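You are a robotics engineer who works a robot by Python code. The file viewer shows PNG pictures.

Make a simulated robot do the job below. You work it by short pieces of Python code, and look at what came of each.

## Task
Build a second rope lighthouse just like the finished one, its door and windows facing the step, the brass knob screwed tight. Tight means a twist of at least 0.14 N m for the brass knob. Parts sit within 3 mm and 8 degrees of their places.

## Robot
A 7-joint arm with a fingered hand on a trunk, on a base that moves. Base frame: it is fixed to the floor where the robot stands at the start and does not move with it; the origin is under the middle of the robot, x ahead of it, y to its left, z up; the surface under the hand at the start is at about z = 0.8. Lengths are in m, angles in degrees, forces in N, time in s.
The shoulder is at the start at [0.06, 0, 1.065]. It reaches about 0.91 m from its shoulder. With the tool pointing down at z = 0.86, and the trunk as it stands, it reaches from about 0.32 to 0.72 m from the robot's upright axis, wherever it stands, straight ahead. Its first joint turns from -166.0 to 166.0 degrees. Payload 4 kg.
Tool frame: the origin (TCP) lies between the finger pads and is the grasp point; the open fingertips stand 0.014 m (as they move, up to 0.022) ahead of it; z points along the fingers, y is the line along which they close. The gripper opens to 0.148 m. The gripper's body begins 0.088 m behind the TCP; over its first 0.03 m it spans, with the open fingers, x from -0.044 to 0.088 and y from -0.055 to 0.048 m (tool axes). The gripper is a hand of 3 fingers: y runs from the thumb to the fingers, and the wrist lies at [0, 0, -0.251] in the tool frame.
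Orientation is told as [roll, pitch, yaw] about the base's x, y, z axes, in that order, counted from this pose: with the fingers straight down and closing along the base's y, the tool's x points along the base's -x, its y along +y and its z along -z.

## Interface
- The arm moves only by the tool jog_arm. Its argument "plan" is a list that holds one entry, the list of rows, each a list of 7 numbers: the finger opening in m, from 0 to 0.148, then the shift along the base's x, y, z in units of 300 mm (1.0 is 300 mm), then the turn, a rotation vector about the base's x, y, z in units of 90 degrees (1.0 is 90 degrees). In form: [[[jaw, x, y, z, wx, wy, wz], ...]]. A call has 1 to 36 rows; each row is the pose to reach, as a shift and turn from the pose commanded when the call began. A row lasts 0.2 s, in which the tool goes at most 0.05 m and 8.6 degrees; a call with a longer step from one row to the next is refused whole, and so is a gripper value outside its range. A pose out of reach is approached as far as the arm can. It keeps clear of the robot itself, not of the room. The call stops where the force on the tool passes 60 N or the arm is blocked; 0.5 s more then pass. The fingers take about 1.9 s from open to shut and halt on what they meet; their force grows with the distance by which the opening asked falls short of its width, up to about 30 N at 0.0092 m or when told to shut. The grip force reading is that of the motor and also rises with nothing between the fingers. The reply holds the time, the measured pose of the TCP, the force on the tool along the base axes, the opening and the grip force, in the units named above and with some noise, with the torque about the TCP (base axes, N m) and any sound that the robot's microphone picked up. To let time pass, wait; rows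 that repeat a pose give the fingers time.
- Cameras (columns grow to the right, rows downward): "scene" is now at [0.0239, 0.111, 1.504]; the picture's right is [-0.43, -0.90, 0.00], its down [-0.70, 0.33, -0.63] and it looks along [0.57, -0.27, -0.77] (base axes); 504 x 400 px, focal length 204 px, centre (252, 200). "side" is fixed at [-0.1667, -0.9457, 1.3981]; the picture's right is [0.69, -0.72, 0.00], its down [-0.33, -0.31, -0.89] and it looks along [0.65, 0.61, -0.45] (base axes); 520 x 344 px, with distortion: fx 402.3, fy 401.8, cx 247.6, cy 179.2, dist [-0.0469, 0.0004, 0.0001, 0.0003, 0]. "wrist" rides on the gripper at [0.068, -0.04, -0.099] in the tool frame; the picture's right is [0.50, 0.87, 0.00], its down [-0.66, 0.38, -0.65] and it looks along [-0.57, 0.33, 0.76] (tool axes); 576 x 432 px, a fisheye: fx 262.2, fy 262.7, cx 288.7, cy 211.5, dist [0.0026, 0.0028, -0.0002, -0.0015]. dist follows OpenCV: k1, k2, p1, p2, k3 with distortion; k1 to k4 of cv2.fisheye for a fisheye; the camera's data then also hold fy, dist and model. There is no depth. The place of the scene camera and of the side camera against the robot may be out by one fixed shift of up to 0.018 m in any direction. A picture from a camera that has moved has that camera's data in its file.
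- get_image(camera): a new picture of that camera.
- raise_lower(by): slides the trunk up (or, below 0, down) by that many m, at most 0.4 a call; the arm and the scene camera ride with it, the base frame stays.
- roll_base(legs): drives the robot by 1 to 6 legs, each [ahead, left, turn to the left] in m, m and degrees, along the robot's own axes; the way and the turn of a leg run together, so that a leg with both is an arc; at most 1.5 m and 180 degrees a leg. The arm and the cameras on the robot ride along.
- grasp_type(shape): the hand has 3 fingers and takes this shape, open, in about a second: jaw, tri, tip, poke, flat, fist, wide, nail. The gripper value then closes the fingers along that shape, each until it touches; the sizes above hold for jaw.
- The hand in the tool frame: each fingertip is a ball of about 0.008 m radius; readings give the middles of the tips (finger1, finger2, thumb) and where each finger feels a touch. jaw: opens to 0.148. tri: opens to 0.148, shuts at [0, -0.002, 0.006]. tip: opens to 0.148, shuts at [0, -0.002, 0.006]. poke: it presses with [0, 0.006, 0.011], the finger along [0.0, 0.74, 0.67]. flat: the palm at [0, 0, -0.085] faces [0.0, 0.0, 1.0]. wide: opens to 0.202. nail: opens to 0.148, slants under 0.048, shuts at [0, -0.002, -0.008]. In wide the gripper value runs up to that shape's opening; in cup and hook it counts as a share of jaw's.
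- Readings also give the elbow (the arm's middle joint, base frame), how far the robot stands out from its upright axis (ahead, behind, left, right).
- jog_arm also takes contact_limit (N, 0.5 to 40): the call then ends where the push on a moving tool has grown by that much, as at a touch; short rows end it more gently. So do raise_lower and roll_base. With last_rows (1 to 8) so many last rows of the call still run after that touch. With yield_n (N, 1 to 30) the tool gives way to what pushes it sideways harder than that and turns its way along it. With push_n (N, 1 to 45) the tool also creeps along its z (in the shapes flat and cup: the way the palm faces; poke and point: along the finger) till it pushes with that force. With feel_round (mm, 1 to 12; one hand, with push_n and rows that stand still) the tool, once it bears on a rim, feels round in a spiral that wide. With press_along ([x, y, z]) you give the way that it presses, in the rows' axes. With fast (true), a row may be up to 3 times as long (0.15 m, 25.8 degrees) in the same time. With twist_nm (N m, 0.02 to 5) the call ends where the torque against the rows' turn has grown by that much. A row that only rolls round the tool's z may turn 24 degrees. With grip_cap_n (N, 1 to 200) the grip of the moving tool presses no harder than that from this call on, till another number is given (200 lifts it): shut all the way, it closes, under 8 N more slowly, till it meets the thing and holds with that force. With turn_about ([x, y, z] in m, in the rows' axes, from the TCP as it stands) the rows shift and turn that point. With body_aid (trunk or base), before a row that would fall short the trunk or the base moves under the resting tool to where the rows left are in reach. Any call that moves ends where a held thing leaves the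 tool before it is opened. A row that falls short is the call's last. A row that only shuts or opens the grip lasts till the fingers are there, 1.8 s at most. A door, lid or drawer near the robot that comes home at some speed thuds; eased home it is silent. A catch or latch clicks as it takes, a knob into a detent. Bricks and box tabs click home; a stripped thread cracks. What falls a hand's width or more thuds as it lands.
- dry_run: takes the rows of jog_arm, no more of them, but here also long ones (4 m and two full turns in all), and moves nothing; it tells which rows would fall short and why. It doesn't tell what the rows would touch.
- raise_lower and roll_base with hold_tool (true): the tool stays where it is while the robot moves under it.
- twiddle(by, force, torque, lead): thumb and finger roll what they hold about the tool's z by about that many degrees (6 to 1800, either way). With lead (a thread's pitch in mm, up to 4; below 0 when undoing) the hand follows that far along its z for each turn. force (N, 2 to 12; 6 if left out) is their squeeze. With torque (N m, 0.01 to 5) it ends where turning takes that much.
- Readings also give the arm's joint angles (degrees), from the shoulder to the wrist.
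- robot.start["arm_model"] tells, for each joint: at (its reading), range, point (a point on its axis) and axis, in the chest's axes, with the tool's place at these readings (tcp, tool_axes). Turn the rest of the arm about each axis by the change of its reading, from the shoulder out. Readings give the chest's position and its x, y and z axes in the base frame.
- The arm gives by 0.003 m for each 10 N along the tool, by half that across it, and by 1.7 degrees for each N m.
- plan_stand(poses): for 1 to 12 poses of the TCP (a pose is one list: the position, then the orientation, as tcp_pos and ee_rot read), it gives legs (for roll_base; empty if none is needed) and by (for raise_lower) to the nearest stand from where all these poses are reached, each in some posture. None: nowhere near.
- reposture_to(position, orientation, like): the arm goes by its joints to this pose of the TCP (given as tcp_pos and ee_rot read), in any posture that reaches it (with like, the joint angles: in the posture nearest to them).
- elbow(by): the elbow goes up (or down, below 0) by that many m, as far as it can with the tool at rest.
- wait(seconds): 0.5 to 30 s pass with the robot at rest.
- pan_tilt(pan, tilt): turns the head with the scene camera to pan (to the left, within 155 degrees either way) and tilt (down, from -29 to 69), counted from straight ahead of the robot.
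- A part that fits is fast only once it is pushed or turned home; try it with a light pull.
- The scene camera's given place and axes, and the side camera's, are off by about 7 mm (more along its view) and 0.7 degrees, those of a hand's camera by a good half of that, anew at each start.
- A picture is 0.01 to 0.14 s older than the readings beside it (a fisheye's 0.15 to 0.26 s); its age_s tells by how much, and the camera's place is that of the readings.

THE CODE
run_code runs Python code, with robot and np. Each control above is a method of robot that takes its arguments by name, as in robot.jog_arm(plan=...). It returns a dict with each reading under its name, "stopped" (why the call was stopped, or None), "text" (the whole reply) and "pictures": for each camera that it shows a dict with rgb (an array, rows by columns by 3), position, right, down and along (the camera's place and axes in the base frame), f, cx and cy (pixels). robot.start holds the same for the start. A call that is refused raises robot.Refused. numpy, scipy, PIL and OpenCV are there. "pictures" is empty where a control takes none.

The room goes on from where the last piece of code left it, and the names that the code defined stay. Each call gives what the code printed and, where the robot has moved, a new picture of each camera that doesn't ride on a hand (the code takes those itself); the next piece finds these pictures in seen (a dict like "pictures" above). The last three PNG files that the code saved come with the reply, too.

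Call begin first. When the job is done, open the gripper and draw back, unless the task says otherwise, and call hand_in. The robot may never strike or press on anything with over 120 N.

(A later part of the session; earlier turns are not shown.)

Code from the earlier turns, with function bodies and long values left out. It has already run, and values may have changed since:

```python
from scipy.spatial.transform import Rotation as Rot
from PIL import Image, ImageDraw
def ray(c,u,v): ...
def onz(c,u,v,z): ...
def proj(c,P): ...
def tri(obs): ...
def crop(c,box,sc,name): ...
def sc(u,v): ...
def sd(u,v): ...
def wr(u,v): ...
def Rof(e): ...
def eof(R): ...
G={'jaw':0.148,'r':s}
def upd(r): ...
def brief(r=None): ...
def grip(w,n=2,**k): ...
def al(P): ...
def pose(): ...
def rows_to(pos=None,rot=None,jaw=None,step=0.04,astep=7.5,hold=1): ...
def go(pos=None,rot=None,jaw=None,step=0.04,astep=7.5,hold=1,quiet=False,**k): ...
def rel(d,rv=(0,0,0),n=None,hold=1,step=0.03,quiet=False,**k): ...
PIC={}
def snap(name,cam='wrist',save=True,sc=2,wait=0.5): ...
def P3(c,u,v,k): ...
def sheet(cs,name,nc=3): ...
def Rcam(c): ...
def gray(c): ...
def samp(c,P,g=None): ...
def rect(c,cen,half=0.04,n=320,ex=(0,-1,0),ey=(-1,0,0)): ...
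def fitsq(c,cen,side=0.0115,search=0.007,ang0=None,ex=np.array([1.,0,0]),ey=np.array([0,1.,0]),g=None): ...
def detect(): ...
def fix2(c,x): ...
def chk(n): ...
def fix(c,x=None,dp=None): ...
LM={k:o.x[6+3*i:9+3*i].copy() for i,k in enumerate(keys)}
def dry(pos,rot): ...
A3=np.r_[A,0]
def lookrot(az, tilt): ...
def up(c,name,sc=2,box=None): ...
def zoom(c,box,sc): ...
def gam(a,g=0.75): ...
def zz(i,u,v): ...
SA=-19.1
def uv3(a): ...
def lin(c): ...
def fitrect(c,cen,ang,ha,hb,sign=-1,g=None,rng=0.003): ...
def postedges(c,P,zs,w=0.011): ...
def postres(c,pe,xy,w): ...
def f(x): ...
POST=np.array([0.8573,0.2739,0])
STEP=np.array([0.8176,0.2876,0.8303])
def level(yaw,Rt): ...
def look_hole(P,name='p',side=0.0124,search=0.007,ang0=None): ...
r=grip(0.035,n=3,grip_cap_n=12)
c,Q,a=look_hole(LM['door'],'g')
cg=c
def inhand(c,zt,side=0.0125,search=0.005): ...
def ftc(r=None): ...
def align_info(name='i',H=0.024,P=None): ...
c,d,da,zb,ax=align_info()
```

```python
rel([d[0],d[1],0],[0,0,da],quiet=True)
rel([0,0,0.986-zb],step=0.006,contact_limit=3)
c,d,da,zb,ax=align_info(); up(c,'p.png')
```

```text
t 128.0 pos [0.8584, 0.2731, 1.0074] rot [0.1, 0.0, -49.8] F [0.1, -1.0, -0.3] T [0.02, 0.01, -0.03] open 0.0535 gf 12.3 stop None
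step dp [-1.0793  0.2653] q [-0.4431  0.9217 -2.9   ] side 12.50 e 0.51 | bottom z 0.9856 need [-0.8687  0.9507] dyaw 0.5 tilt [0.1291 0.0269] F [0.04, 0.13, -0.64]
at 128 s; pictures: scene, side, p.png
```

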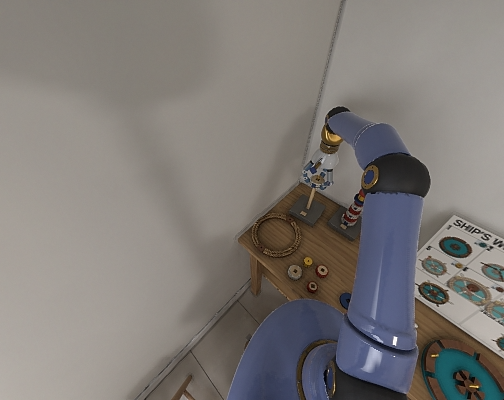

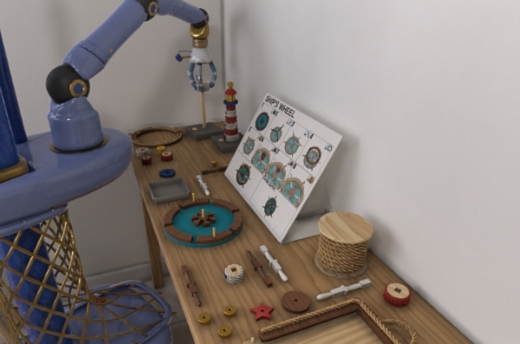

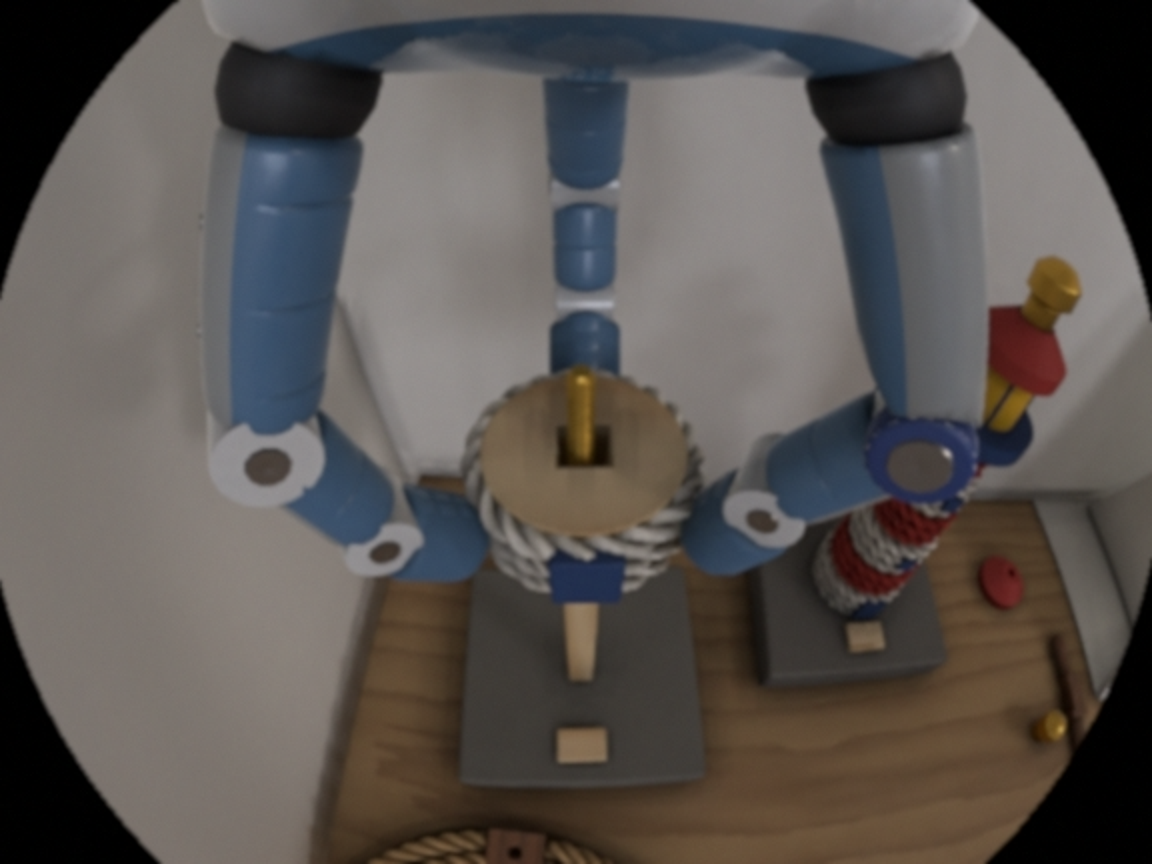

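```python
for it in range(3):
    if np.linalg.norm(d)<0.00035: break
    rel([d[0],d[1],0],[0,0,da*0.5],quiet=True); c,d,da,zb,ax=align_info()
r=rel([0,0,0.972-zb],step=0.0015,contact_limit=2.5); print(r['text'][:300])
c,d,da,zb,ax=align_info(); up(c,'p.png',3,(168,20,408,330))
```

```text
step dp [-0.2724 -0.2807] q [-0.4762  0.9242 -2.9   ] side 12.53 e 0.46 | bottom z 0.9854 need [0.1625 0.7141] dyaw 0.6 tilt [0.1126 0.2172] F [0.23, 0.05, -0.4]
step dp [-0.4045 -0.675 ] q [-0.3031  1.3472 -2.9   ] side 12.58 e 0.43 | bottom z 0.9861 need [ 0.0506 -0.2277] dyaw 0.3 tilt [0.1663 0.0571] F [0.26, -0.25, 0.03]
t 133.0 pos [0.8548, 0.2738, 0.9962] rot [0.1, 0.0, -49.8] F [1.1, -0.7, 0.7] T [-0.03, -0.01, 0.03] open 0.0536 gf 11.6 stop stopped in row 10: the force on the tool changed by as much as was asked; the commanded pose now lies on the row's line, as far along as the tool got
clock: 133.0
tcp_pos: [0.8548, 0.2738, 0.9962]
ee_rot: [0.1, 0.0, -49.8]
contact_force: [1.1, -0.7, 0.7]
wrist_torque: [-0.03, -0.01, 0.03]
opening: 0.0536
grasp_force: 11.6
shape: jaw
fingertips: [[0.0301, 0.018, 0.0043], [-0.0301, 0.0172, 0.0053], [0.0004, -0.0327, 0.0047]]
touch: [[0.0248, 0.0164
step dp [0.1232 0.3177] q [-0.6158  1.3847 -2.9   ] side 12.58 e 0.43 | bottom z 0.9744 need [-0.763  -0.8625] dyaw 0.3 tilt [ 0.1261 -0.0498] F [1.03, -0.65, 0.78]
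at 134 s; pictures: scene, side, p.png
```

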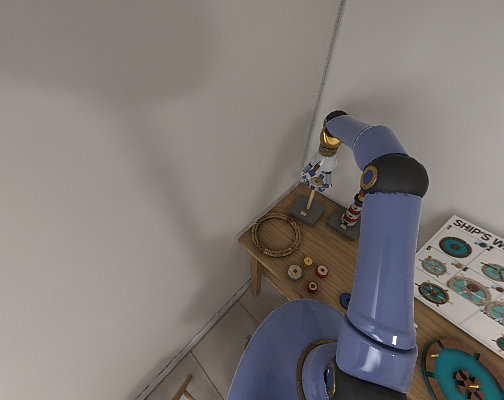

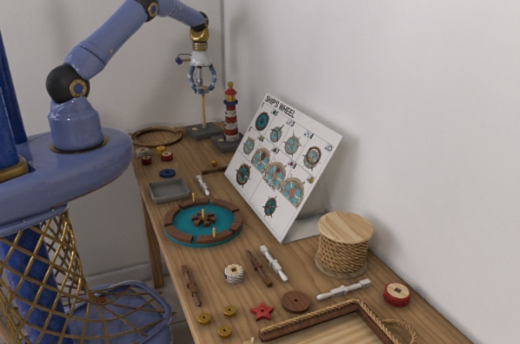

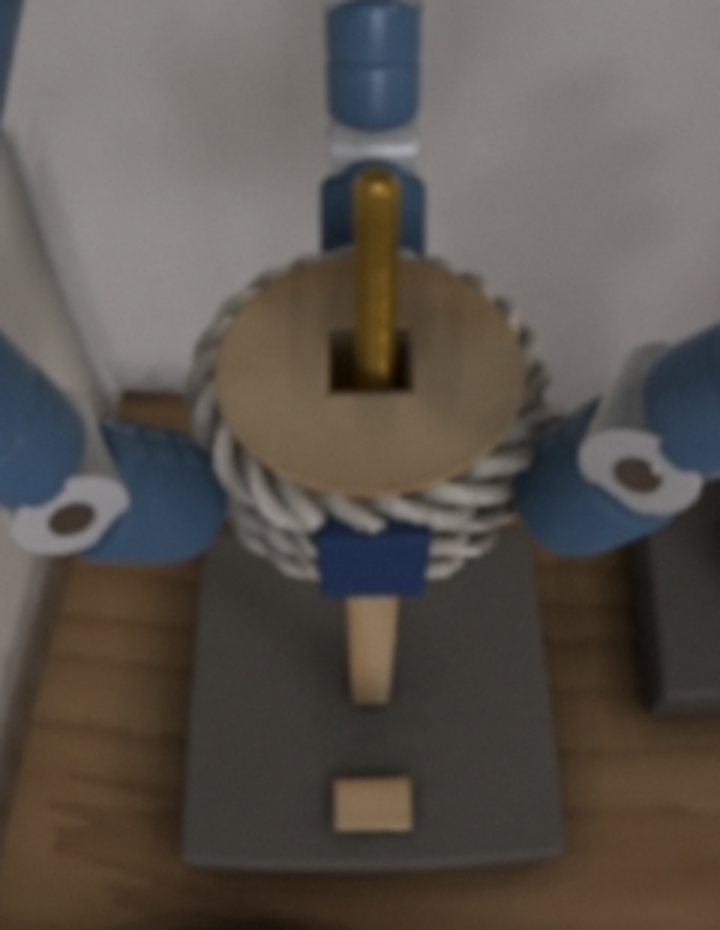

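```python
r=rel([0.0005,-0.0008,0],hold=3); print(r.get('mean force'))
r=rel([0,0,-0.012],step=0.002,contact_limit=3)
c,d,da,zb,ax=align_info(); up(c,'p.png',3,(168,20,408,330))
```

```text
t 134.4 pos [0.8562, 0.2752, 0.9966] rot [0.1, 0.0, -49.8] F [-0.1, -0.8, 0.7] T [-0.02, 0.01, -0.03] open 0.0536 gf 11.8 stop None
[0.1, -0.28, -0.34]
t 135.5 pos [0.8564, 0.274, 0.9954] rot [0.1, 0.0, -49.8] F [0.0, -1.7, -1.5] T [-0.05, 0.02, -0.03] open 0.0536 gf 11.8 stop stopped in row 3: the force on the tool changed by as much as was asked; the commanded pose now lies on the row's line, as far along as the tool got
step dp [-0.5908 -0.8455] q [-0.3068  1.2655 -2.9   ] side 12.47 e 0.52 | bottom z 0.9737 need [-1.0225  0.0926] dyaw -0.4 tilt [0.0464 0.1239] F [-0.17, -1.16, -0.81]
at 136 s; pictures: scene, side, p.png
```

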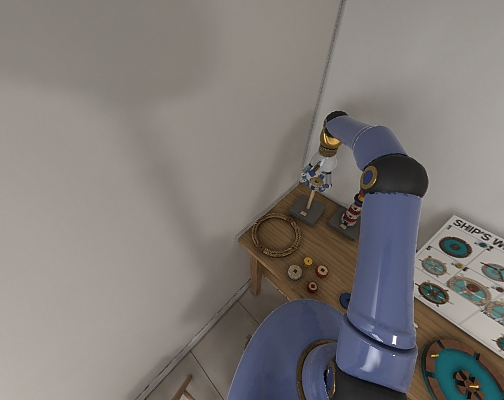

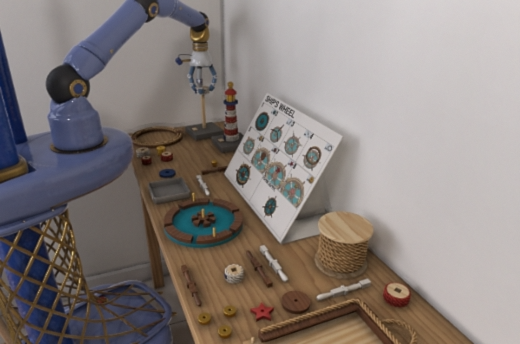

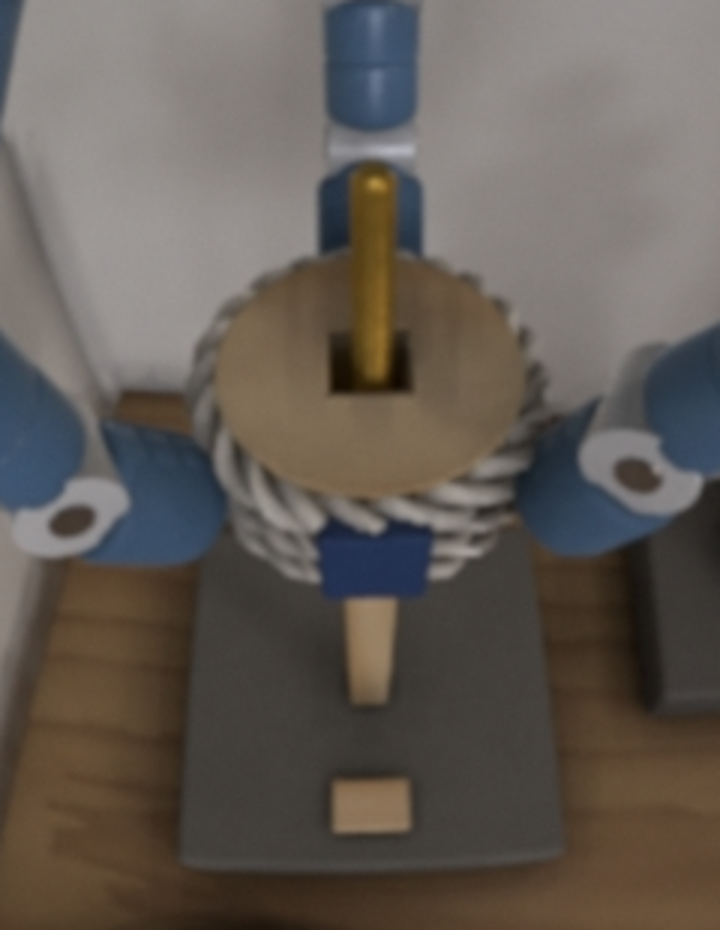

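```python
def mf(): 
    r=upd(robot.wait(seconds=0.5)); return np.array(r['mean force'])
rel([-0.0002,-0.0007,0],hold=2,quiet=True); F=mf(); print(F)
for i in range(6):
    lat=np.clip(F[:2]*0.0003*(np.abs(F[:2])>0.45),-0.0005,0.0005)
    rel([lat[0],lat[1],-0.0015],hold=1,quiet=True); F=mf(); print(i,G['r']['tcp_pos'],F,G['r']['wrist_torque'])
    if F[2]>4: break
c,d,da,zb,ax=align_info(); up(c,'p.png',3,(168,20,408,330))
```

```text
[ 0.11 -1.57 -0.98]
0 [0.8564, 0.2739, 0.9949] [ 0.53 -0.47 -0.22] [0.02, -0.01, -0.03]
1 [0.8572, 0.2721, 0.9931] [ 1.96 -0.05  0.18] [-0.01, -0.04, -0.02]
2 [0.8575, 0.2722, 0.9906] [ 0.55  0.31 -0.23] [0.02, 0.04, 0.0]
3 [0.8568, 0.2719, 0.9895] [0.06 0.3  0.02] [-0.01, 0.01, 0.03]
4 [0.8568, 0.2728, 0.9878] [ 0.05 -0.06 -0.56] [-0.01, 0.04, 0.01]
5 [0.8572, 0.2722, 0.9867] [ 0.45  0.91 -0.11] [0.02, -0.01, -0.01]
step dp [-1.5185 -0.3843] q [-0.4819  1.4992 -2.9   ] side 12.76 e 0.33 | bottom z 0.9659 need [-0.7539  1.0445] dyaw -1.0 tilt [ 0.0006 -0.0066] F [0.73, 0.92, 0.3]
at 144 s; pictures: scene, side, p.png
```

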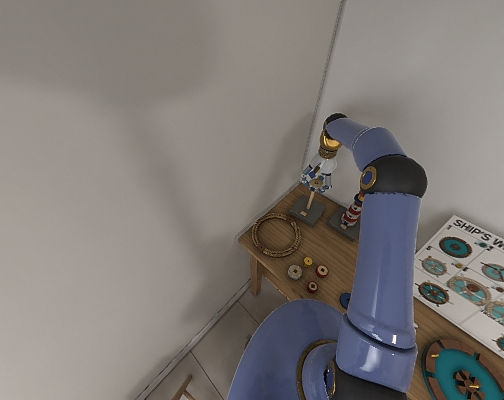

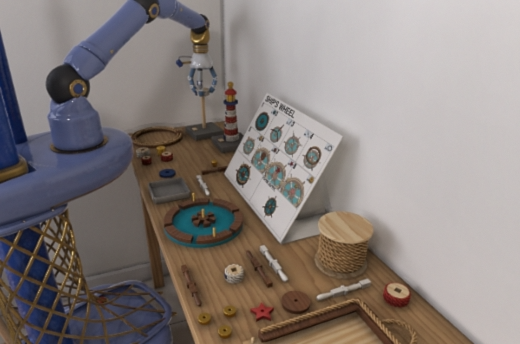

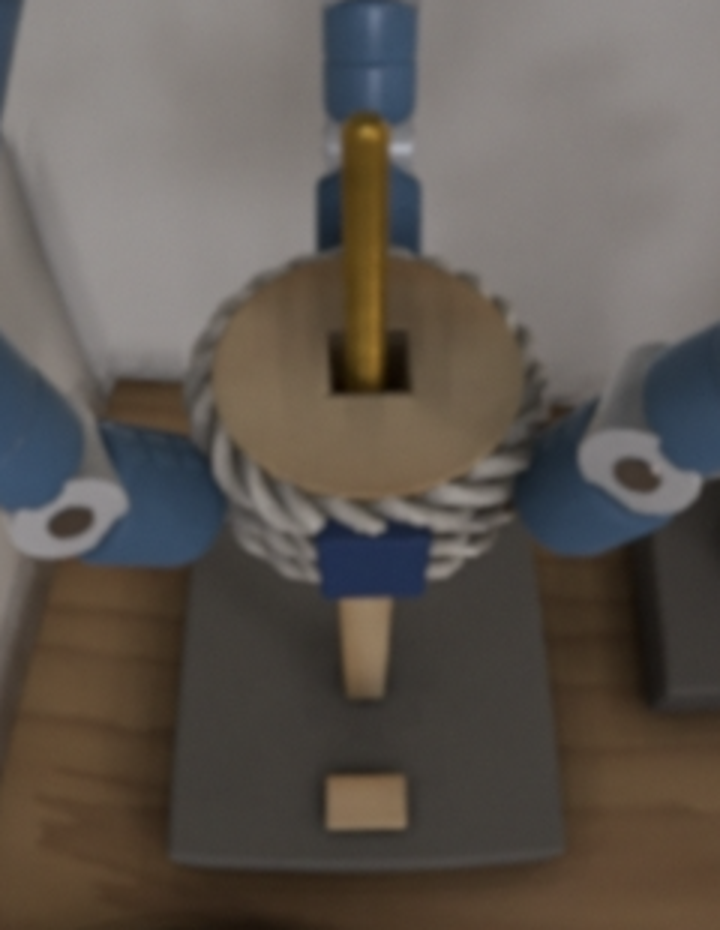

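```python
def slide(ztcp,stepz=0.003,fmax=3.5,verbose=True):
    F=mf()
    for i in range(40):
        z=G['r']['tcp_pos'][2]
        if z<ztcp+0.0008: break
        lat=np.clip(F[:2]*0.0003*(np.abs(F[:2])>0.45),-0.0005,0.0005)
        r=rel([lat[0],lat[1],-min(stepz,z-ztcp)],hold=1,quiet=True); F=mf()
        if verbose: print(i,G['r']['tcp_pos'],F)
        if F[2]>fmax: break
    return F
slide(0.957)
c,d,da,zb,ax=align_info(); up(c,'p.png',2)
```

```text
0 [0.8577, 0.2726, 0.9842] [-0.2   0.62 -0.32]
1 [0.8569, 0.2727, 0.9801] [-0.38 -0.22 -0.43]
2 [0.8568, 0.2738, 0.978] [-0.01 -0.35 -0.22]
3 [0.8592, 0.2732, 0.9752] [-0.21  0.37 -0.37]
4 [0.8577, 0.2732, 0.9726] [-0.46  0.33  0.21]
5 [0.8576, 0.2731, 0.969] [-0.66  0.18 -0.09]
6 [0.8578, 0.273, 0.9656] [-0.07  0.1  -0.1 ]
7 [0.8586, 0.2739, 0.9637] [-0.43  0.1  -0.23]
8 [0.8567, 0.2742, 0.9597] [-0.55 -0.35  0.22]
9 [0.8571, 0.2735, 0.9568] [-0.22  0.09 -0.38]
step dp [-0.2348  0.1267] q [ 2.9337  0.3357 -2.9   ] side 10.84 e 1.03 | bottom z 0.9344 need [ 1.6427 -1.5962] dyaw -21.6 tilt [-0.1409  0.0454] F [0.02, -0.09, -0.27]
at 156 s; pictures: scene, side, p.png
```

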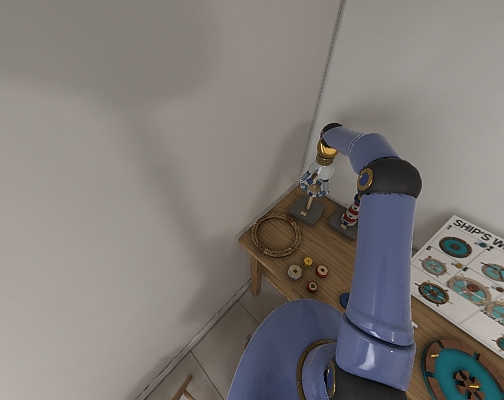

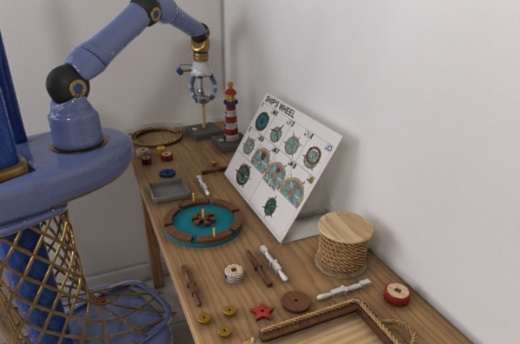

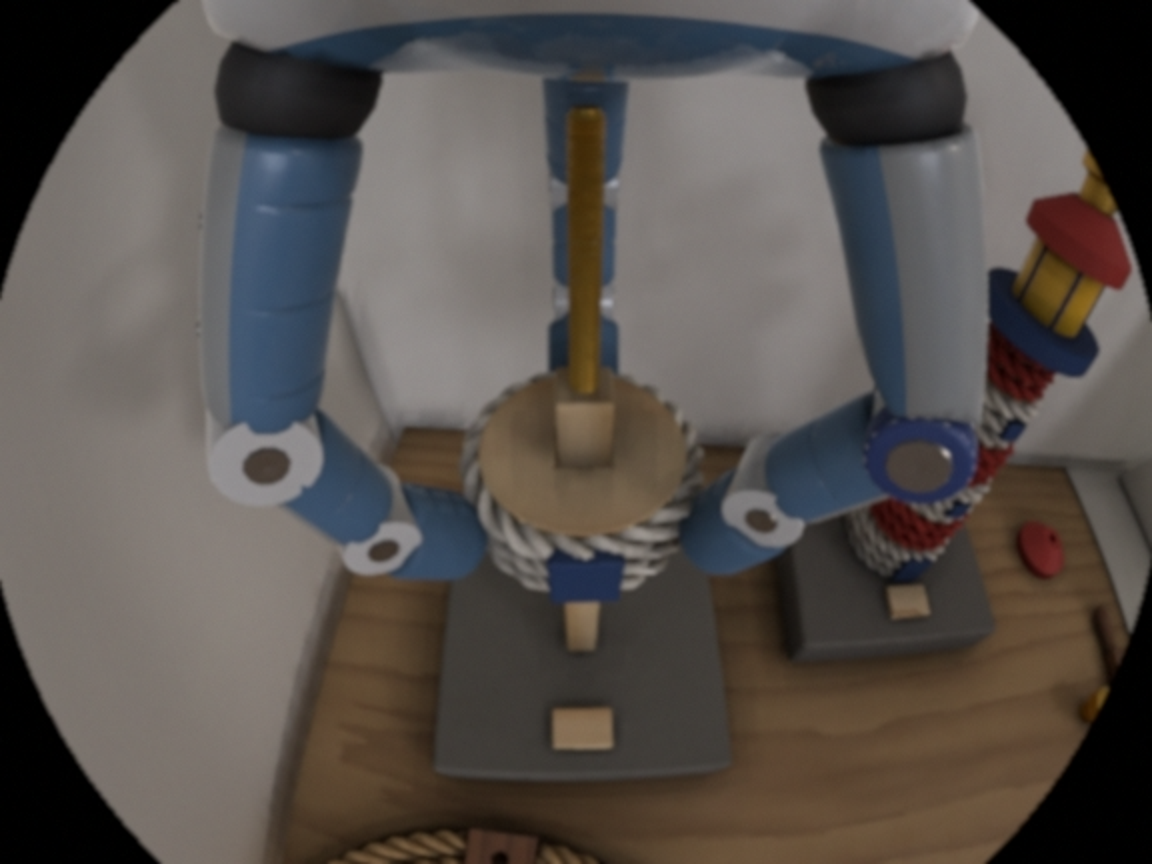

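```python
rel([0,0,-0.004],step=0.002,quiet=True); print(mf())
r=grip(0.062,n=3); print(r['text'])
r=grip(0.085,n=2)
c=fix(snap('p',save=False)); up(c,'p.png',2)
```

```text
[ 0.32  0.57 -0.2 ]
clock: 158.9
tcp_pos: [0.857, 0.2727, 0.953]
ee_rot: [-0.2, 0.1, -49.4]
contact_force: [0.4, -0.5, 0.1]
mean force: [0.12, 0.03, -0.22]
wrist_torque: [-0.02, -0.02, 0.03]
opening: 0.062
grasp_force: 0.1
shape: jaw
fingertips: [[0.0329, 0.0203, 0.0055], [-0.0327, 0.0189, 0.0064], [-0.0001, -0.0395, 0.006]]
joint angles: [-4.4, 53.3, 15.6, 62.8, -13.6, 65.7, -20.9]
elbow: [0.5616, 0.1786, 1.304]
joints allow a turn about the tool's z of: [220.0, -170.0]
trunk travel left (down, up): [-0.568, 0.022]
robot x, y, heading: [0.2126, 0.1468, 0.0]
stands out: [0.716, 0.341, 0.342, 0.302]
chest position: [0.2146, 0.1449, 1.1315]
chest axes: [[1.0, 0.0, -0.0001], [0.0, 1.0, -0.0001], [0.0001, 0.0001, 1.0]]
head pan, tilt: [20.0, 49.9]
heard: thud
at 160 s; pictures: scene, side, p.png
```

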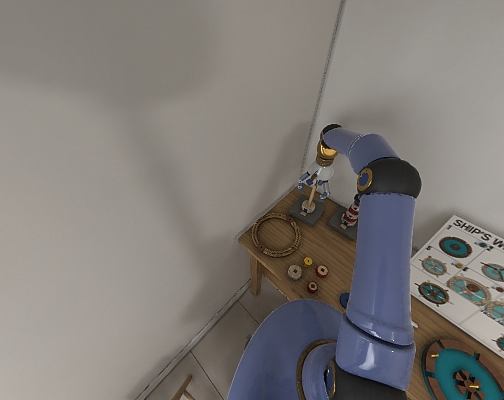

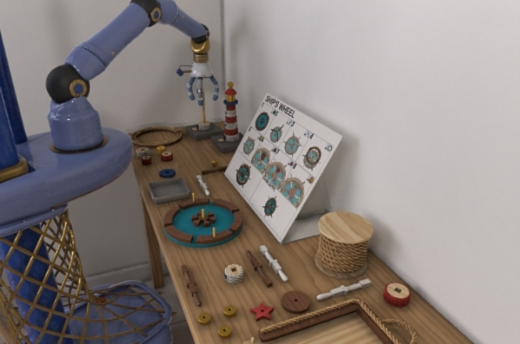

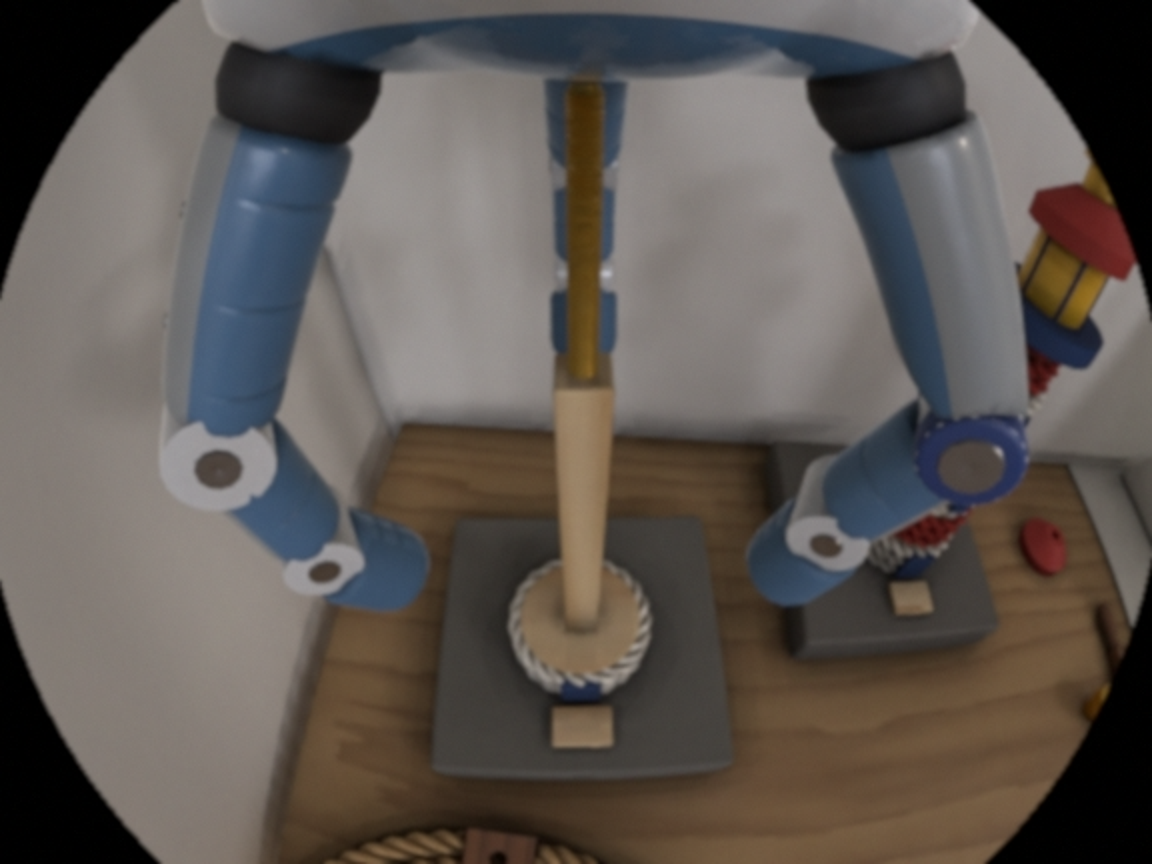

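```python
rel([0,0,0.13],step=0.025)
go([0.62,0.25,1.10],[0,0,-49.5])
upd(robot.pan_tilt(pan=-95,tilt=62)); c=snap('st','scene',sc=3)
upd(robot.pan_tilt(pan=-60,tilt=45)); c2=snap('st2','scene',sc=3)
```

```text
t 162.0 pos [0.8569, 0.274, 1.0824] rot [-0.1, 0.1, -49.4] F [-0.3, 0.0, -0.4] T [0.0, 0.0, -0.05] open 0.0845 gf 0.0 stop None
t 163.8 pos [0.6188, 0.2489, 1.0999] rot [0.0, -0.1, -49.5] F [0.3, 0.4, -0.4] T [-0.04, 0.02, 0.0] open 0.0845 gf 0.0 stop None
at 169 s; pictures: scene, side, st.png, st2.png
```

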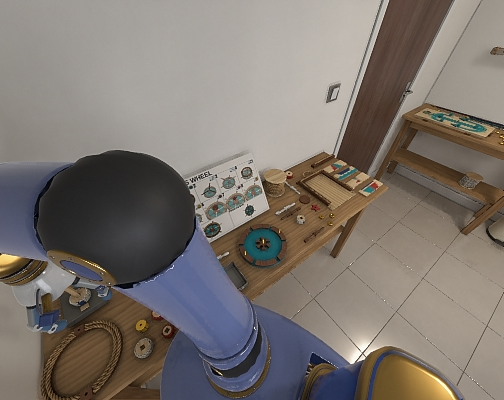

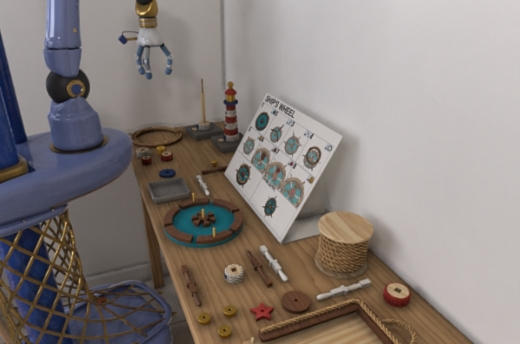

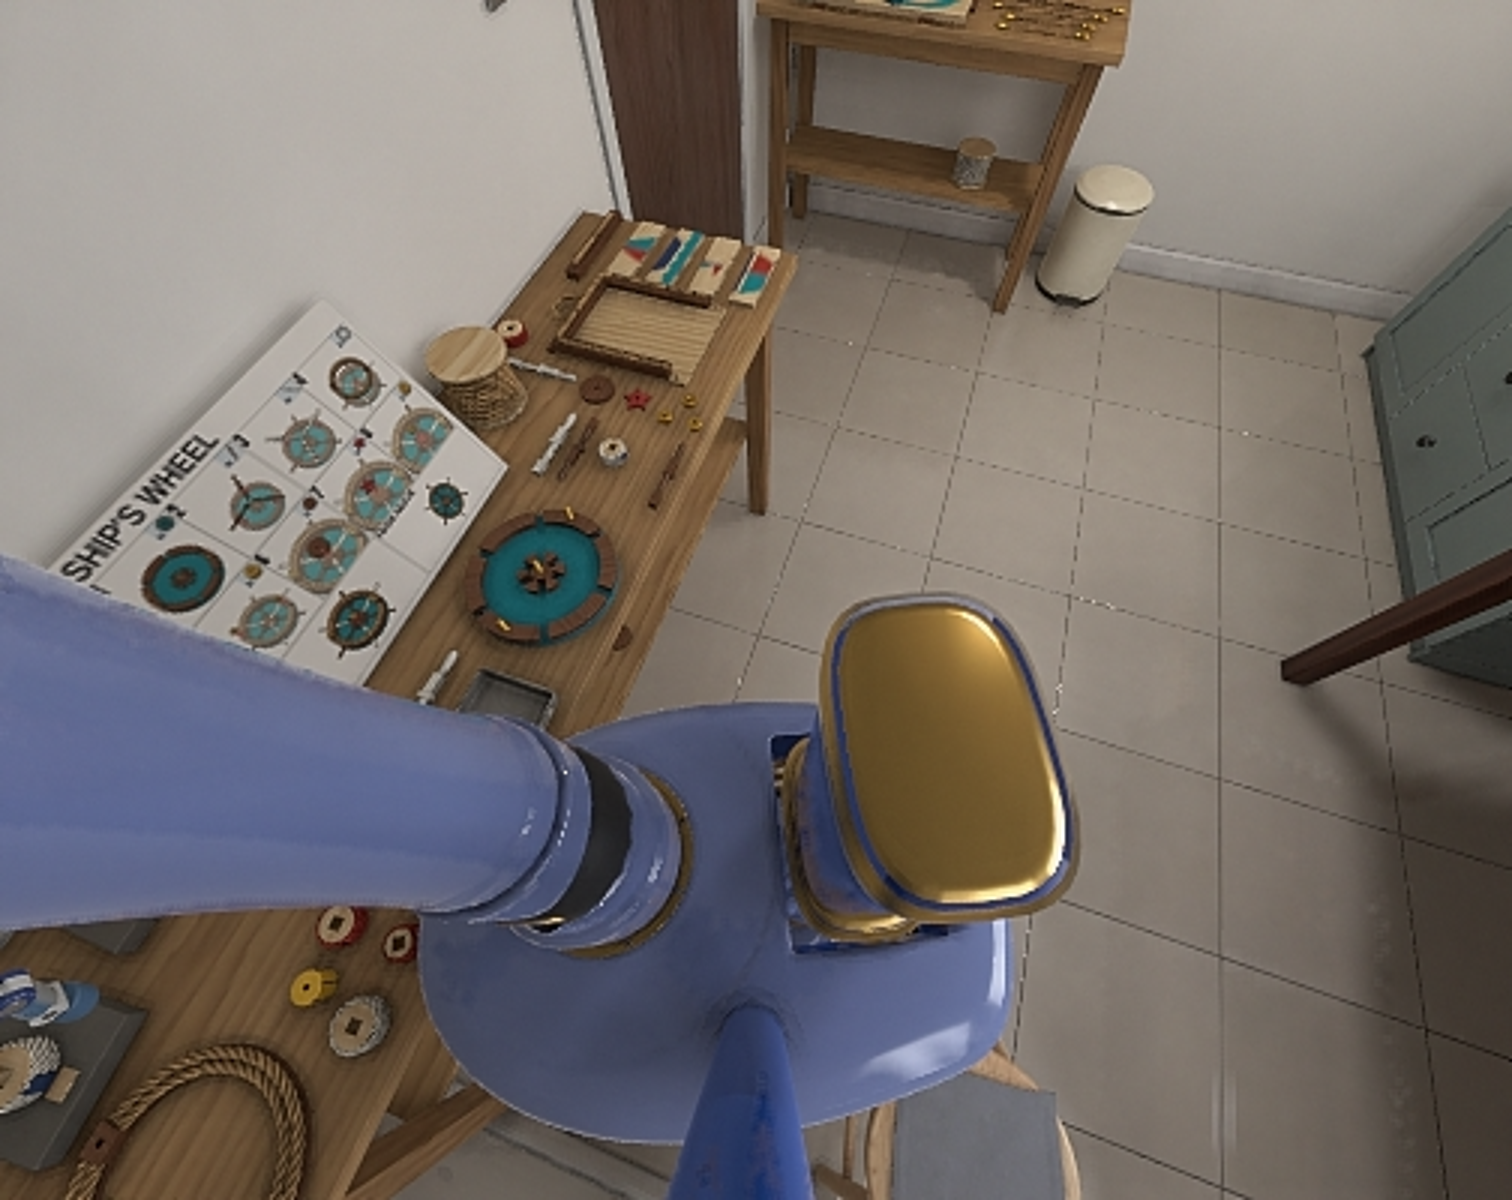

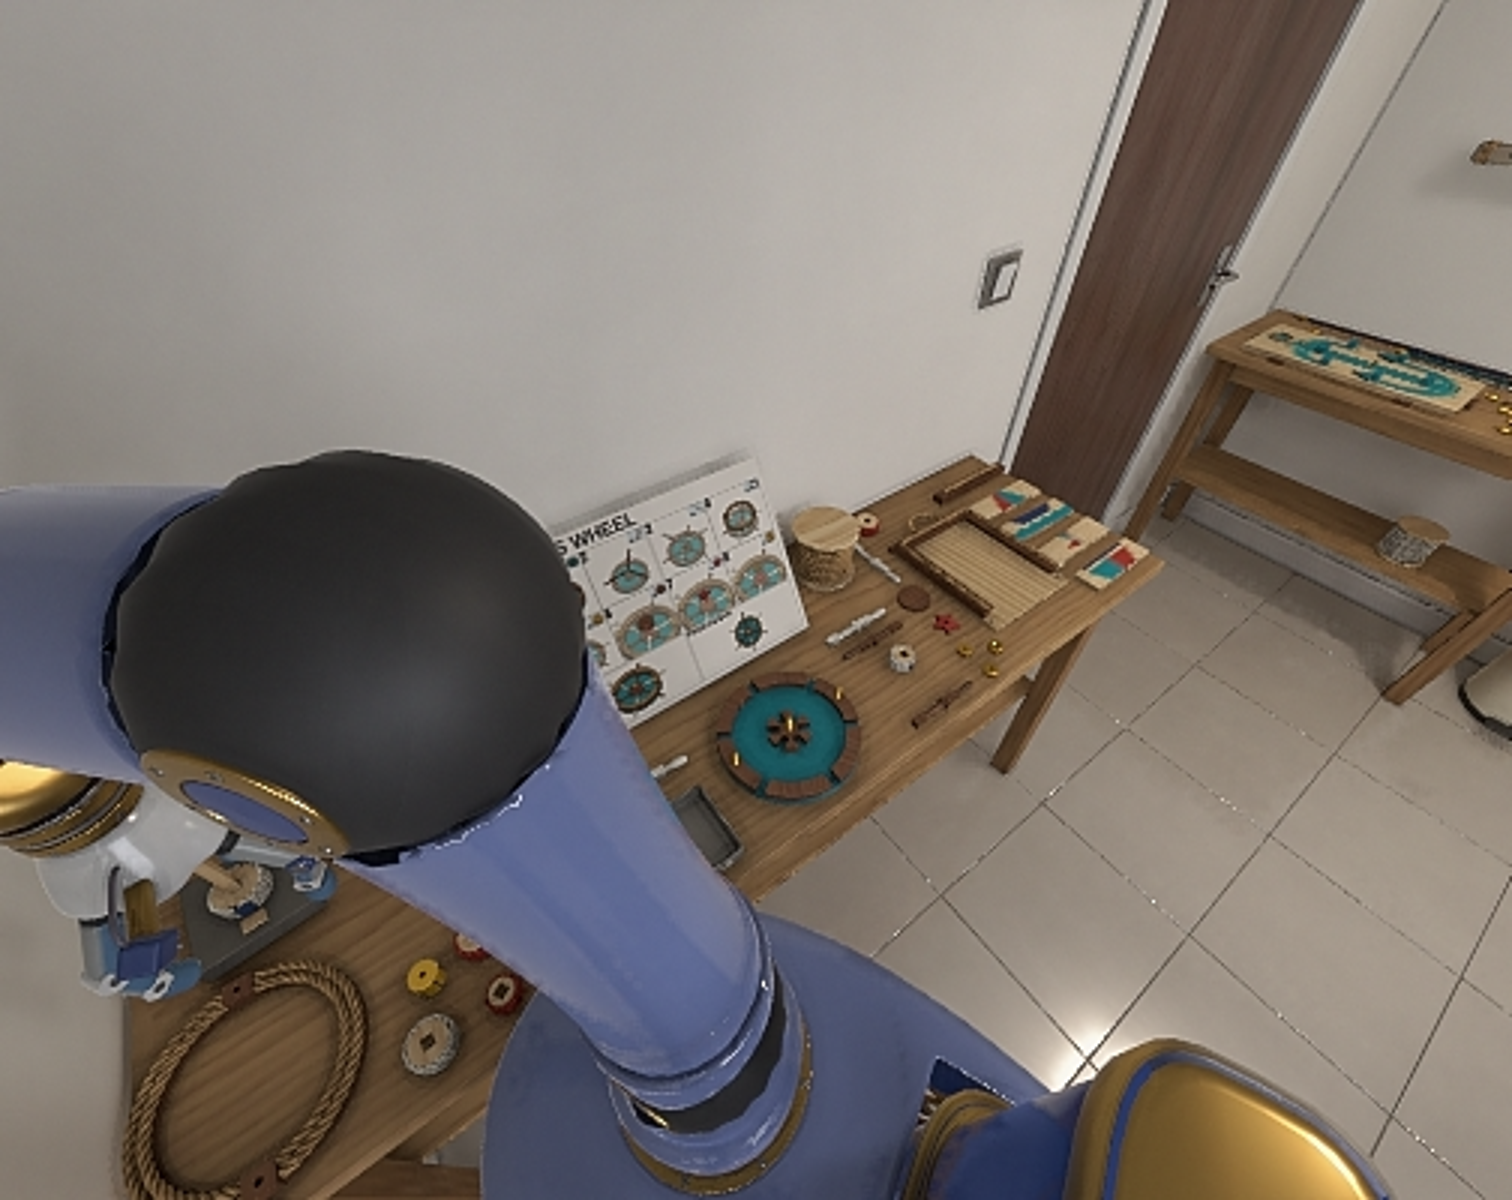

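```python
upd(robot.pan_tilt(pan=-20,tilt=50))
r=upd(robot.roll_base(legs=[[-0.2625,-0.56,0]])); print(r['robot x, y, heading'],r['chest position'],r['stands out'],r['stopped'],r['tcp_pos'])
go([0.31,-0.45,0.93],[0,0,-100])
c=fix(snap('f1',save=False)); up(c,'p.png')
W3=fitsq(c,[0.31,-0.452,0.8237],side=0.0124,search=0.014); print(W3)
```

```text
[-0.049, -0.4104, 0.3] [-0.0491, -0.412, 1.1327] [0.482, 0.341, 0.319, 0.318] None [0.3541, -0.3039, 1.0993]
t 176.6 pos [0.31, -0.4504, 0.9311] rot [-0.1, 0.1, -100.0] F [0.7, 0.5, 0.3] T [-0.01, 0.02, -0.01] open 0.0845 gf 0.0 stop None
(array([ 0.3065, -0.4571,  0.8237]), np.float64(64.00002871267735), np.float64(0.01229155947535331), 0.10157173921496138, np.float64(30.327747279997364))
at 177 s; pictures: scene, side, p.png
```

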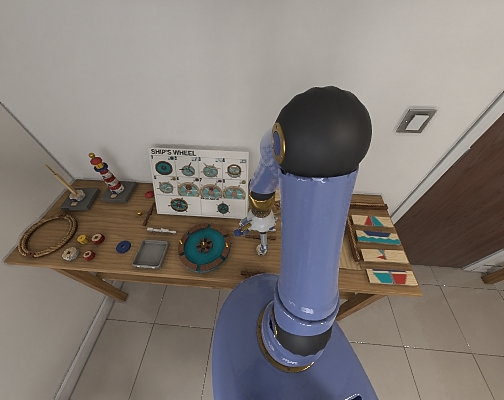

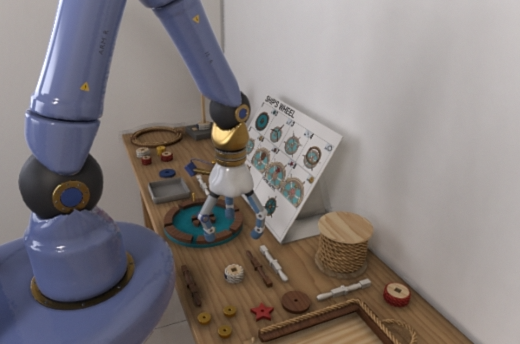

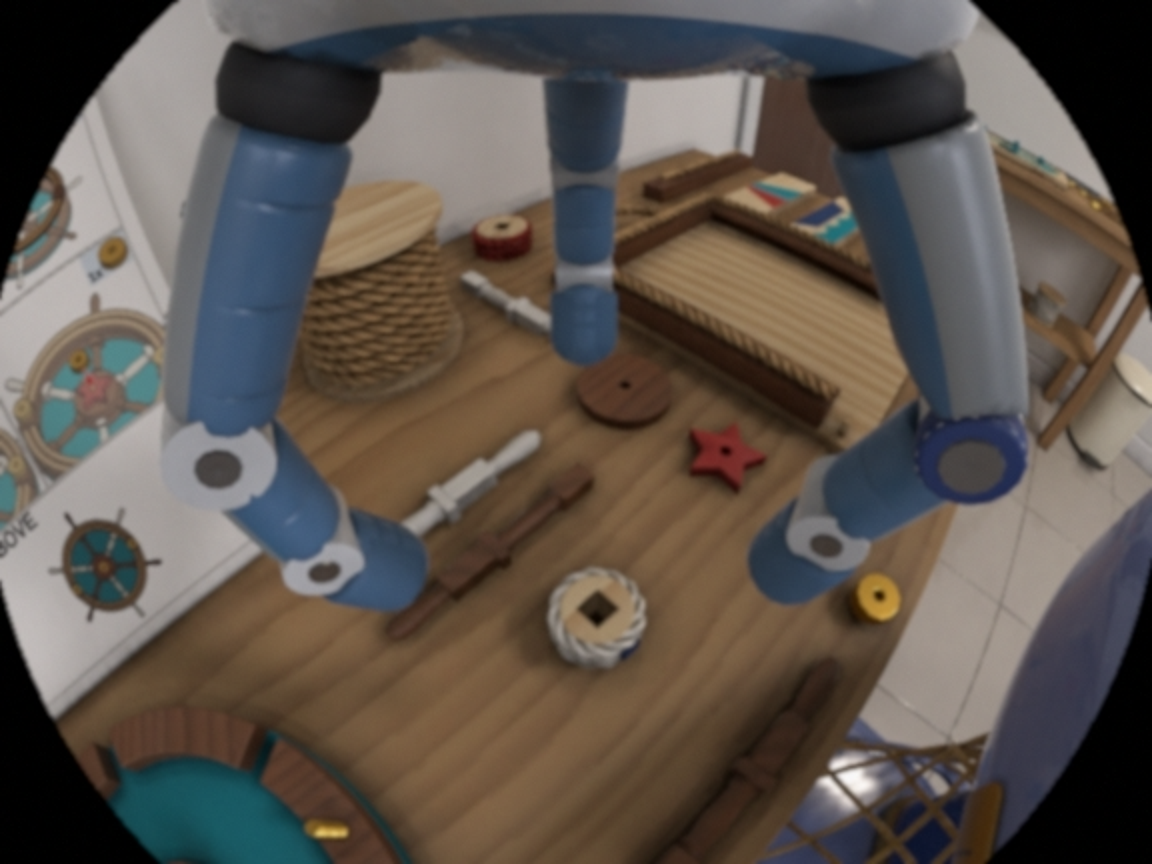

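```python
def px(c,u,v,sc=2): return (c,576-u/sc-.5,432-v/sc-.5)
P=onz(*px(c,502,226),0.8237); print(P,al(P)); print('spool',onz(*px(c,370,215),0.90))
print(dry([P[0],P[1],0.821],[0,0,-70]))
go([0.38,-0.62,1.0],[0,0,-70])
go([P[0]-0.01,P[1],0.96],[0,0,-70])
c=fix(snap('f2',save=False)); up(c,'p.png')
R3=fitsq(c,P,side=0.0124,search=0.012); print(R3)
```

```text
[ 0.4901 -0.7504  0.8237] [ 0.7469 -0.4954]
spool [ 0.5071 -0.6099  0.9   ]
every row is in reach
fingertips at the last pose, as now bent (base frame): [[0.499, -0.701, 0.815], [0.529, -0.783, 0.815], [0.444, -0.768, 0.815]]
t 178.5 pos [0.3803, -0.6212, 0.9989] rot [0.1, -0.1, -69.9] F [-0.3, 0.0, 0.1] T [0.02, 0.01, 0.0] open 0.0845 gf 0.2 stop None
t 180.2 pos [0.4773, -0.7504, 0.9599] rot [0.0, -0.1, -70.0] F [-5.1, 3.9, -1.0] T [-0.15, -0.28, -0.02] open 0.0825 gf 0.0 stop None
(array([ 0.4889, -0.7476,  0.8237]), np.float64(2.419444554130254), np.float64(0.012022123130852722), 0.11491907160694609, np.float64(29.191131064219732))
at 181 s; pictures: scene, side, p.png
```

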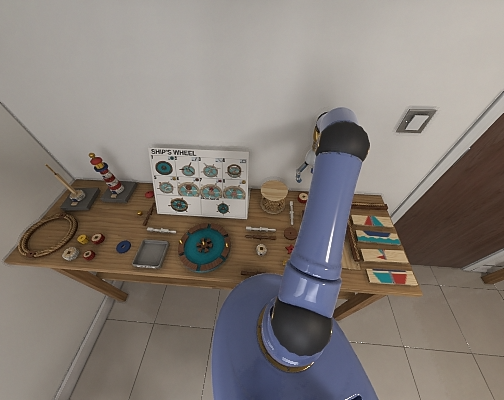

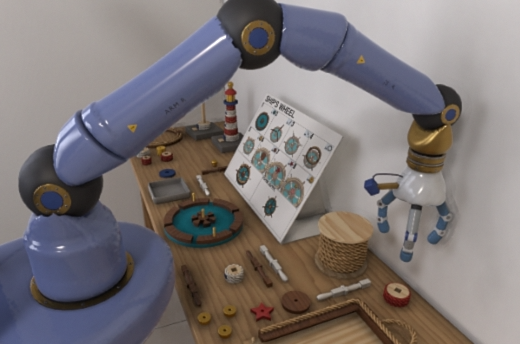

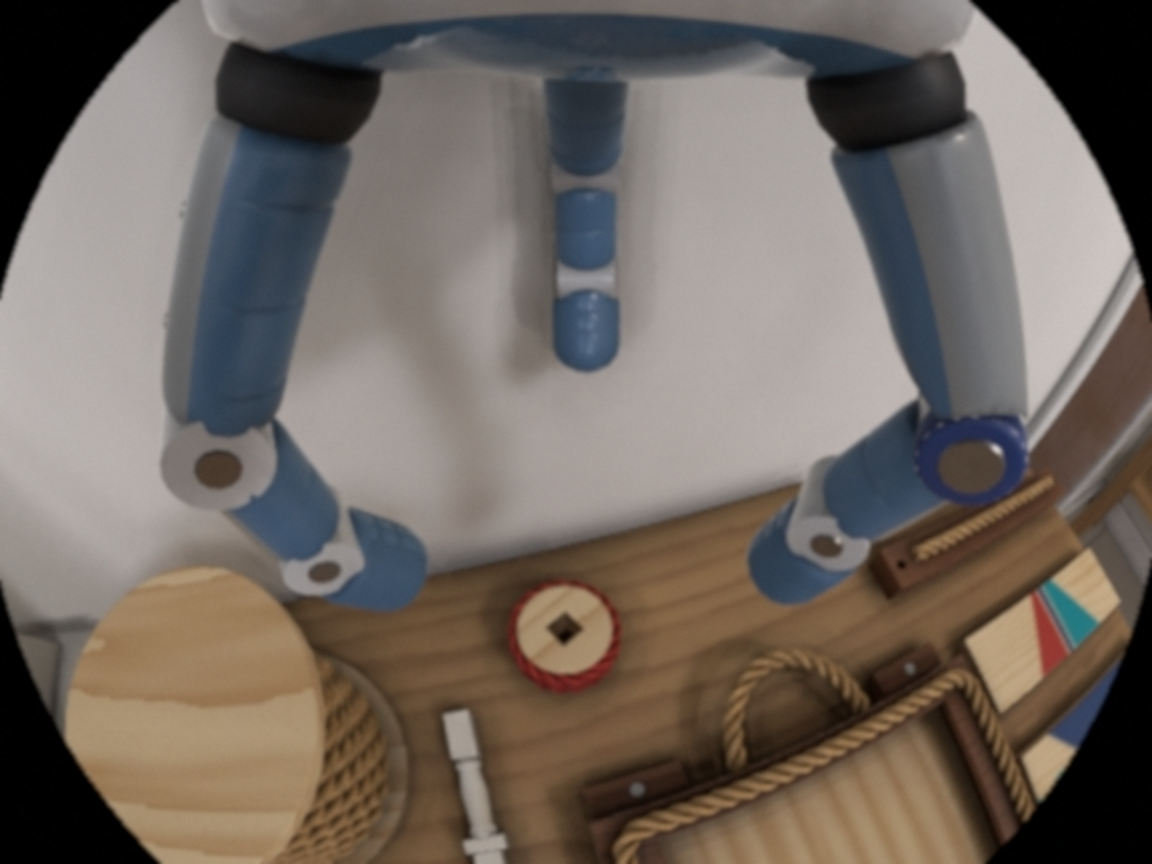

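```python
rel(-0.05*A3+[0,0,0.02],step=0.02); print(mf())
f2=c
for u,v in [(430,572),(600,532),(790,485)]: print(al(onz(*px(f2,u,v),0.80)))
print('drum',al(R3[0]))
for u,v in [(400,430),(700,432),(1100,466)]: print(al(onz(*px(fix(PIC['p']),u,v),0.80)))
go(None,[0,0,6.7],jaw=0.075)
c=fix(snap('f3',save=False)); up(c,'p.png')
R3=fitsq(c,R3[0],side=0.0124,search=0.006); print(R3)
sd_=snap('sd','side',save=False,wait=0); crop(sd_,(330,60,500,320),4,'s1.png')
```

```text
t 181.8 pos [0.4347, -0.7311, 0.9816] rot [0.0, 0.1, -69.7] F [0.0, 0.5, -0.3] T [0.01, 0.02, -0.02] open 0.0843 gf 0.0 stop None
[-0.16 -0.3   0.07]
[ 0.8044 -0.4323]
[ 0.8032 -0.5306]
[ 0.7973 -0.6567]
drum [ 0.7447 -0.4933]
[0.8158 0.7188]
[0.8251 0.523 ]
[0.8103 0.1305]
t 184.9 pos [0.4347, -0.7309, 0.9806] rot [0.0, -0.1, 6.7] F [0.0, -0.7, -0.2] T [0.0, 0.0, -0.02] open 0.0753 gf 0.1 stop None
(array([ 0.489 , -0.7484,  0.8237]), np.float64(2.3958324824605715), np.float64(0.012001405486330387), 0.04218048983873917, np.float64(26.436606082408048))
at 185 s; pictures: scene, side, p.png, s1.png
```

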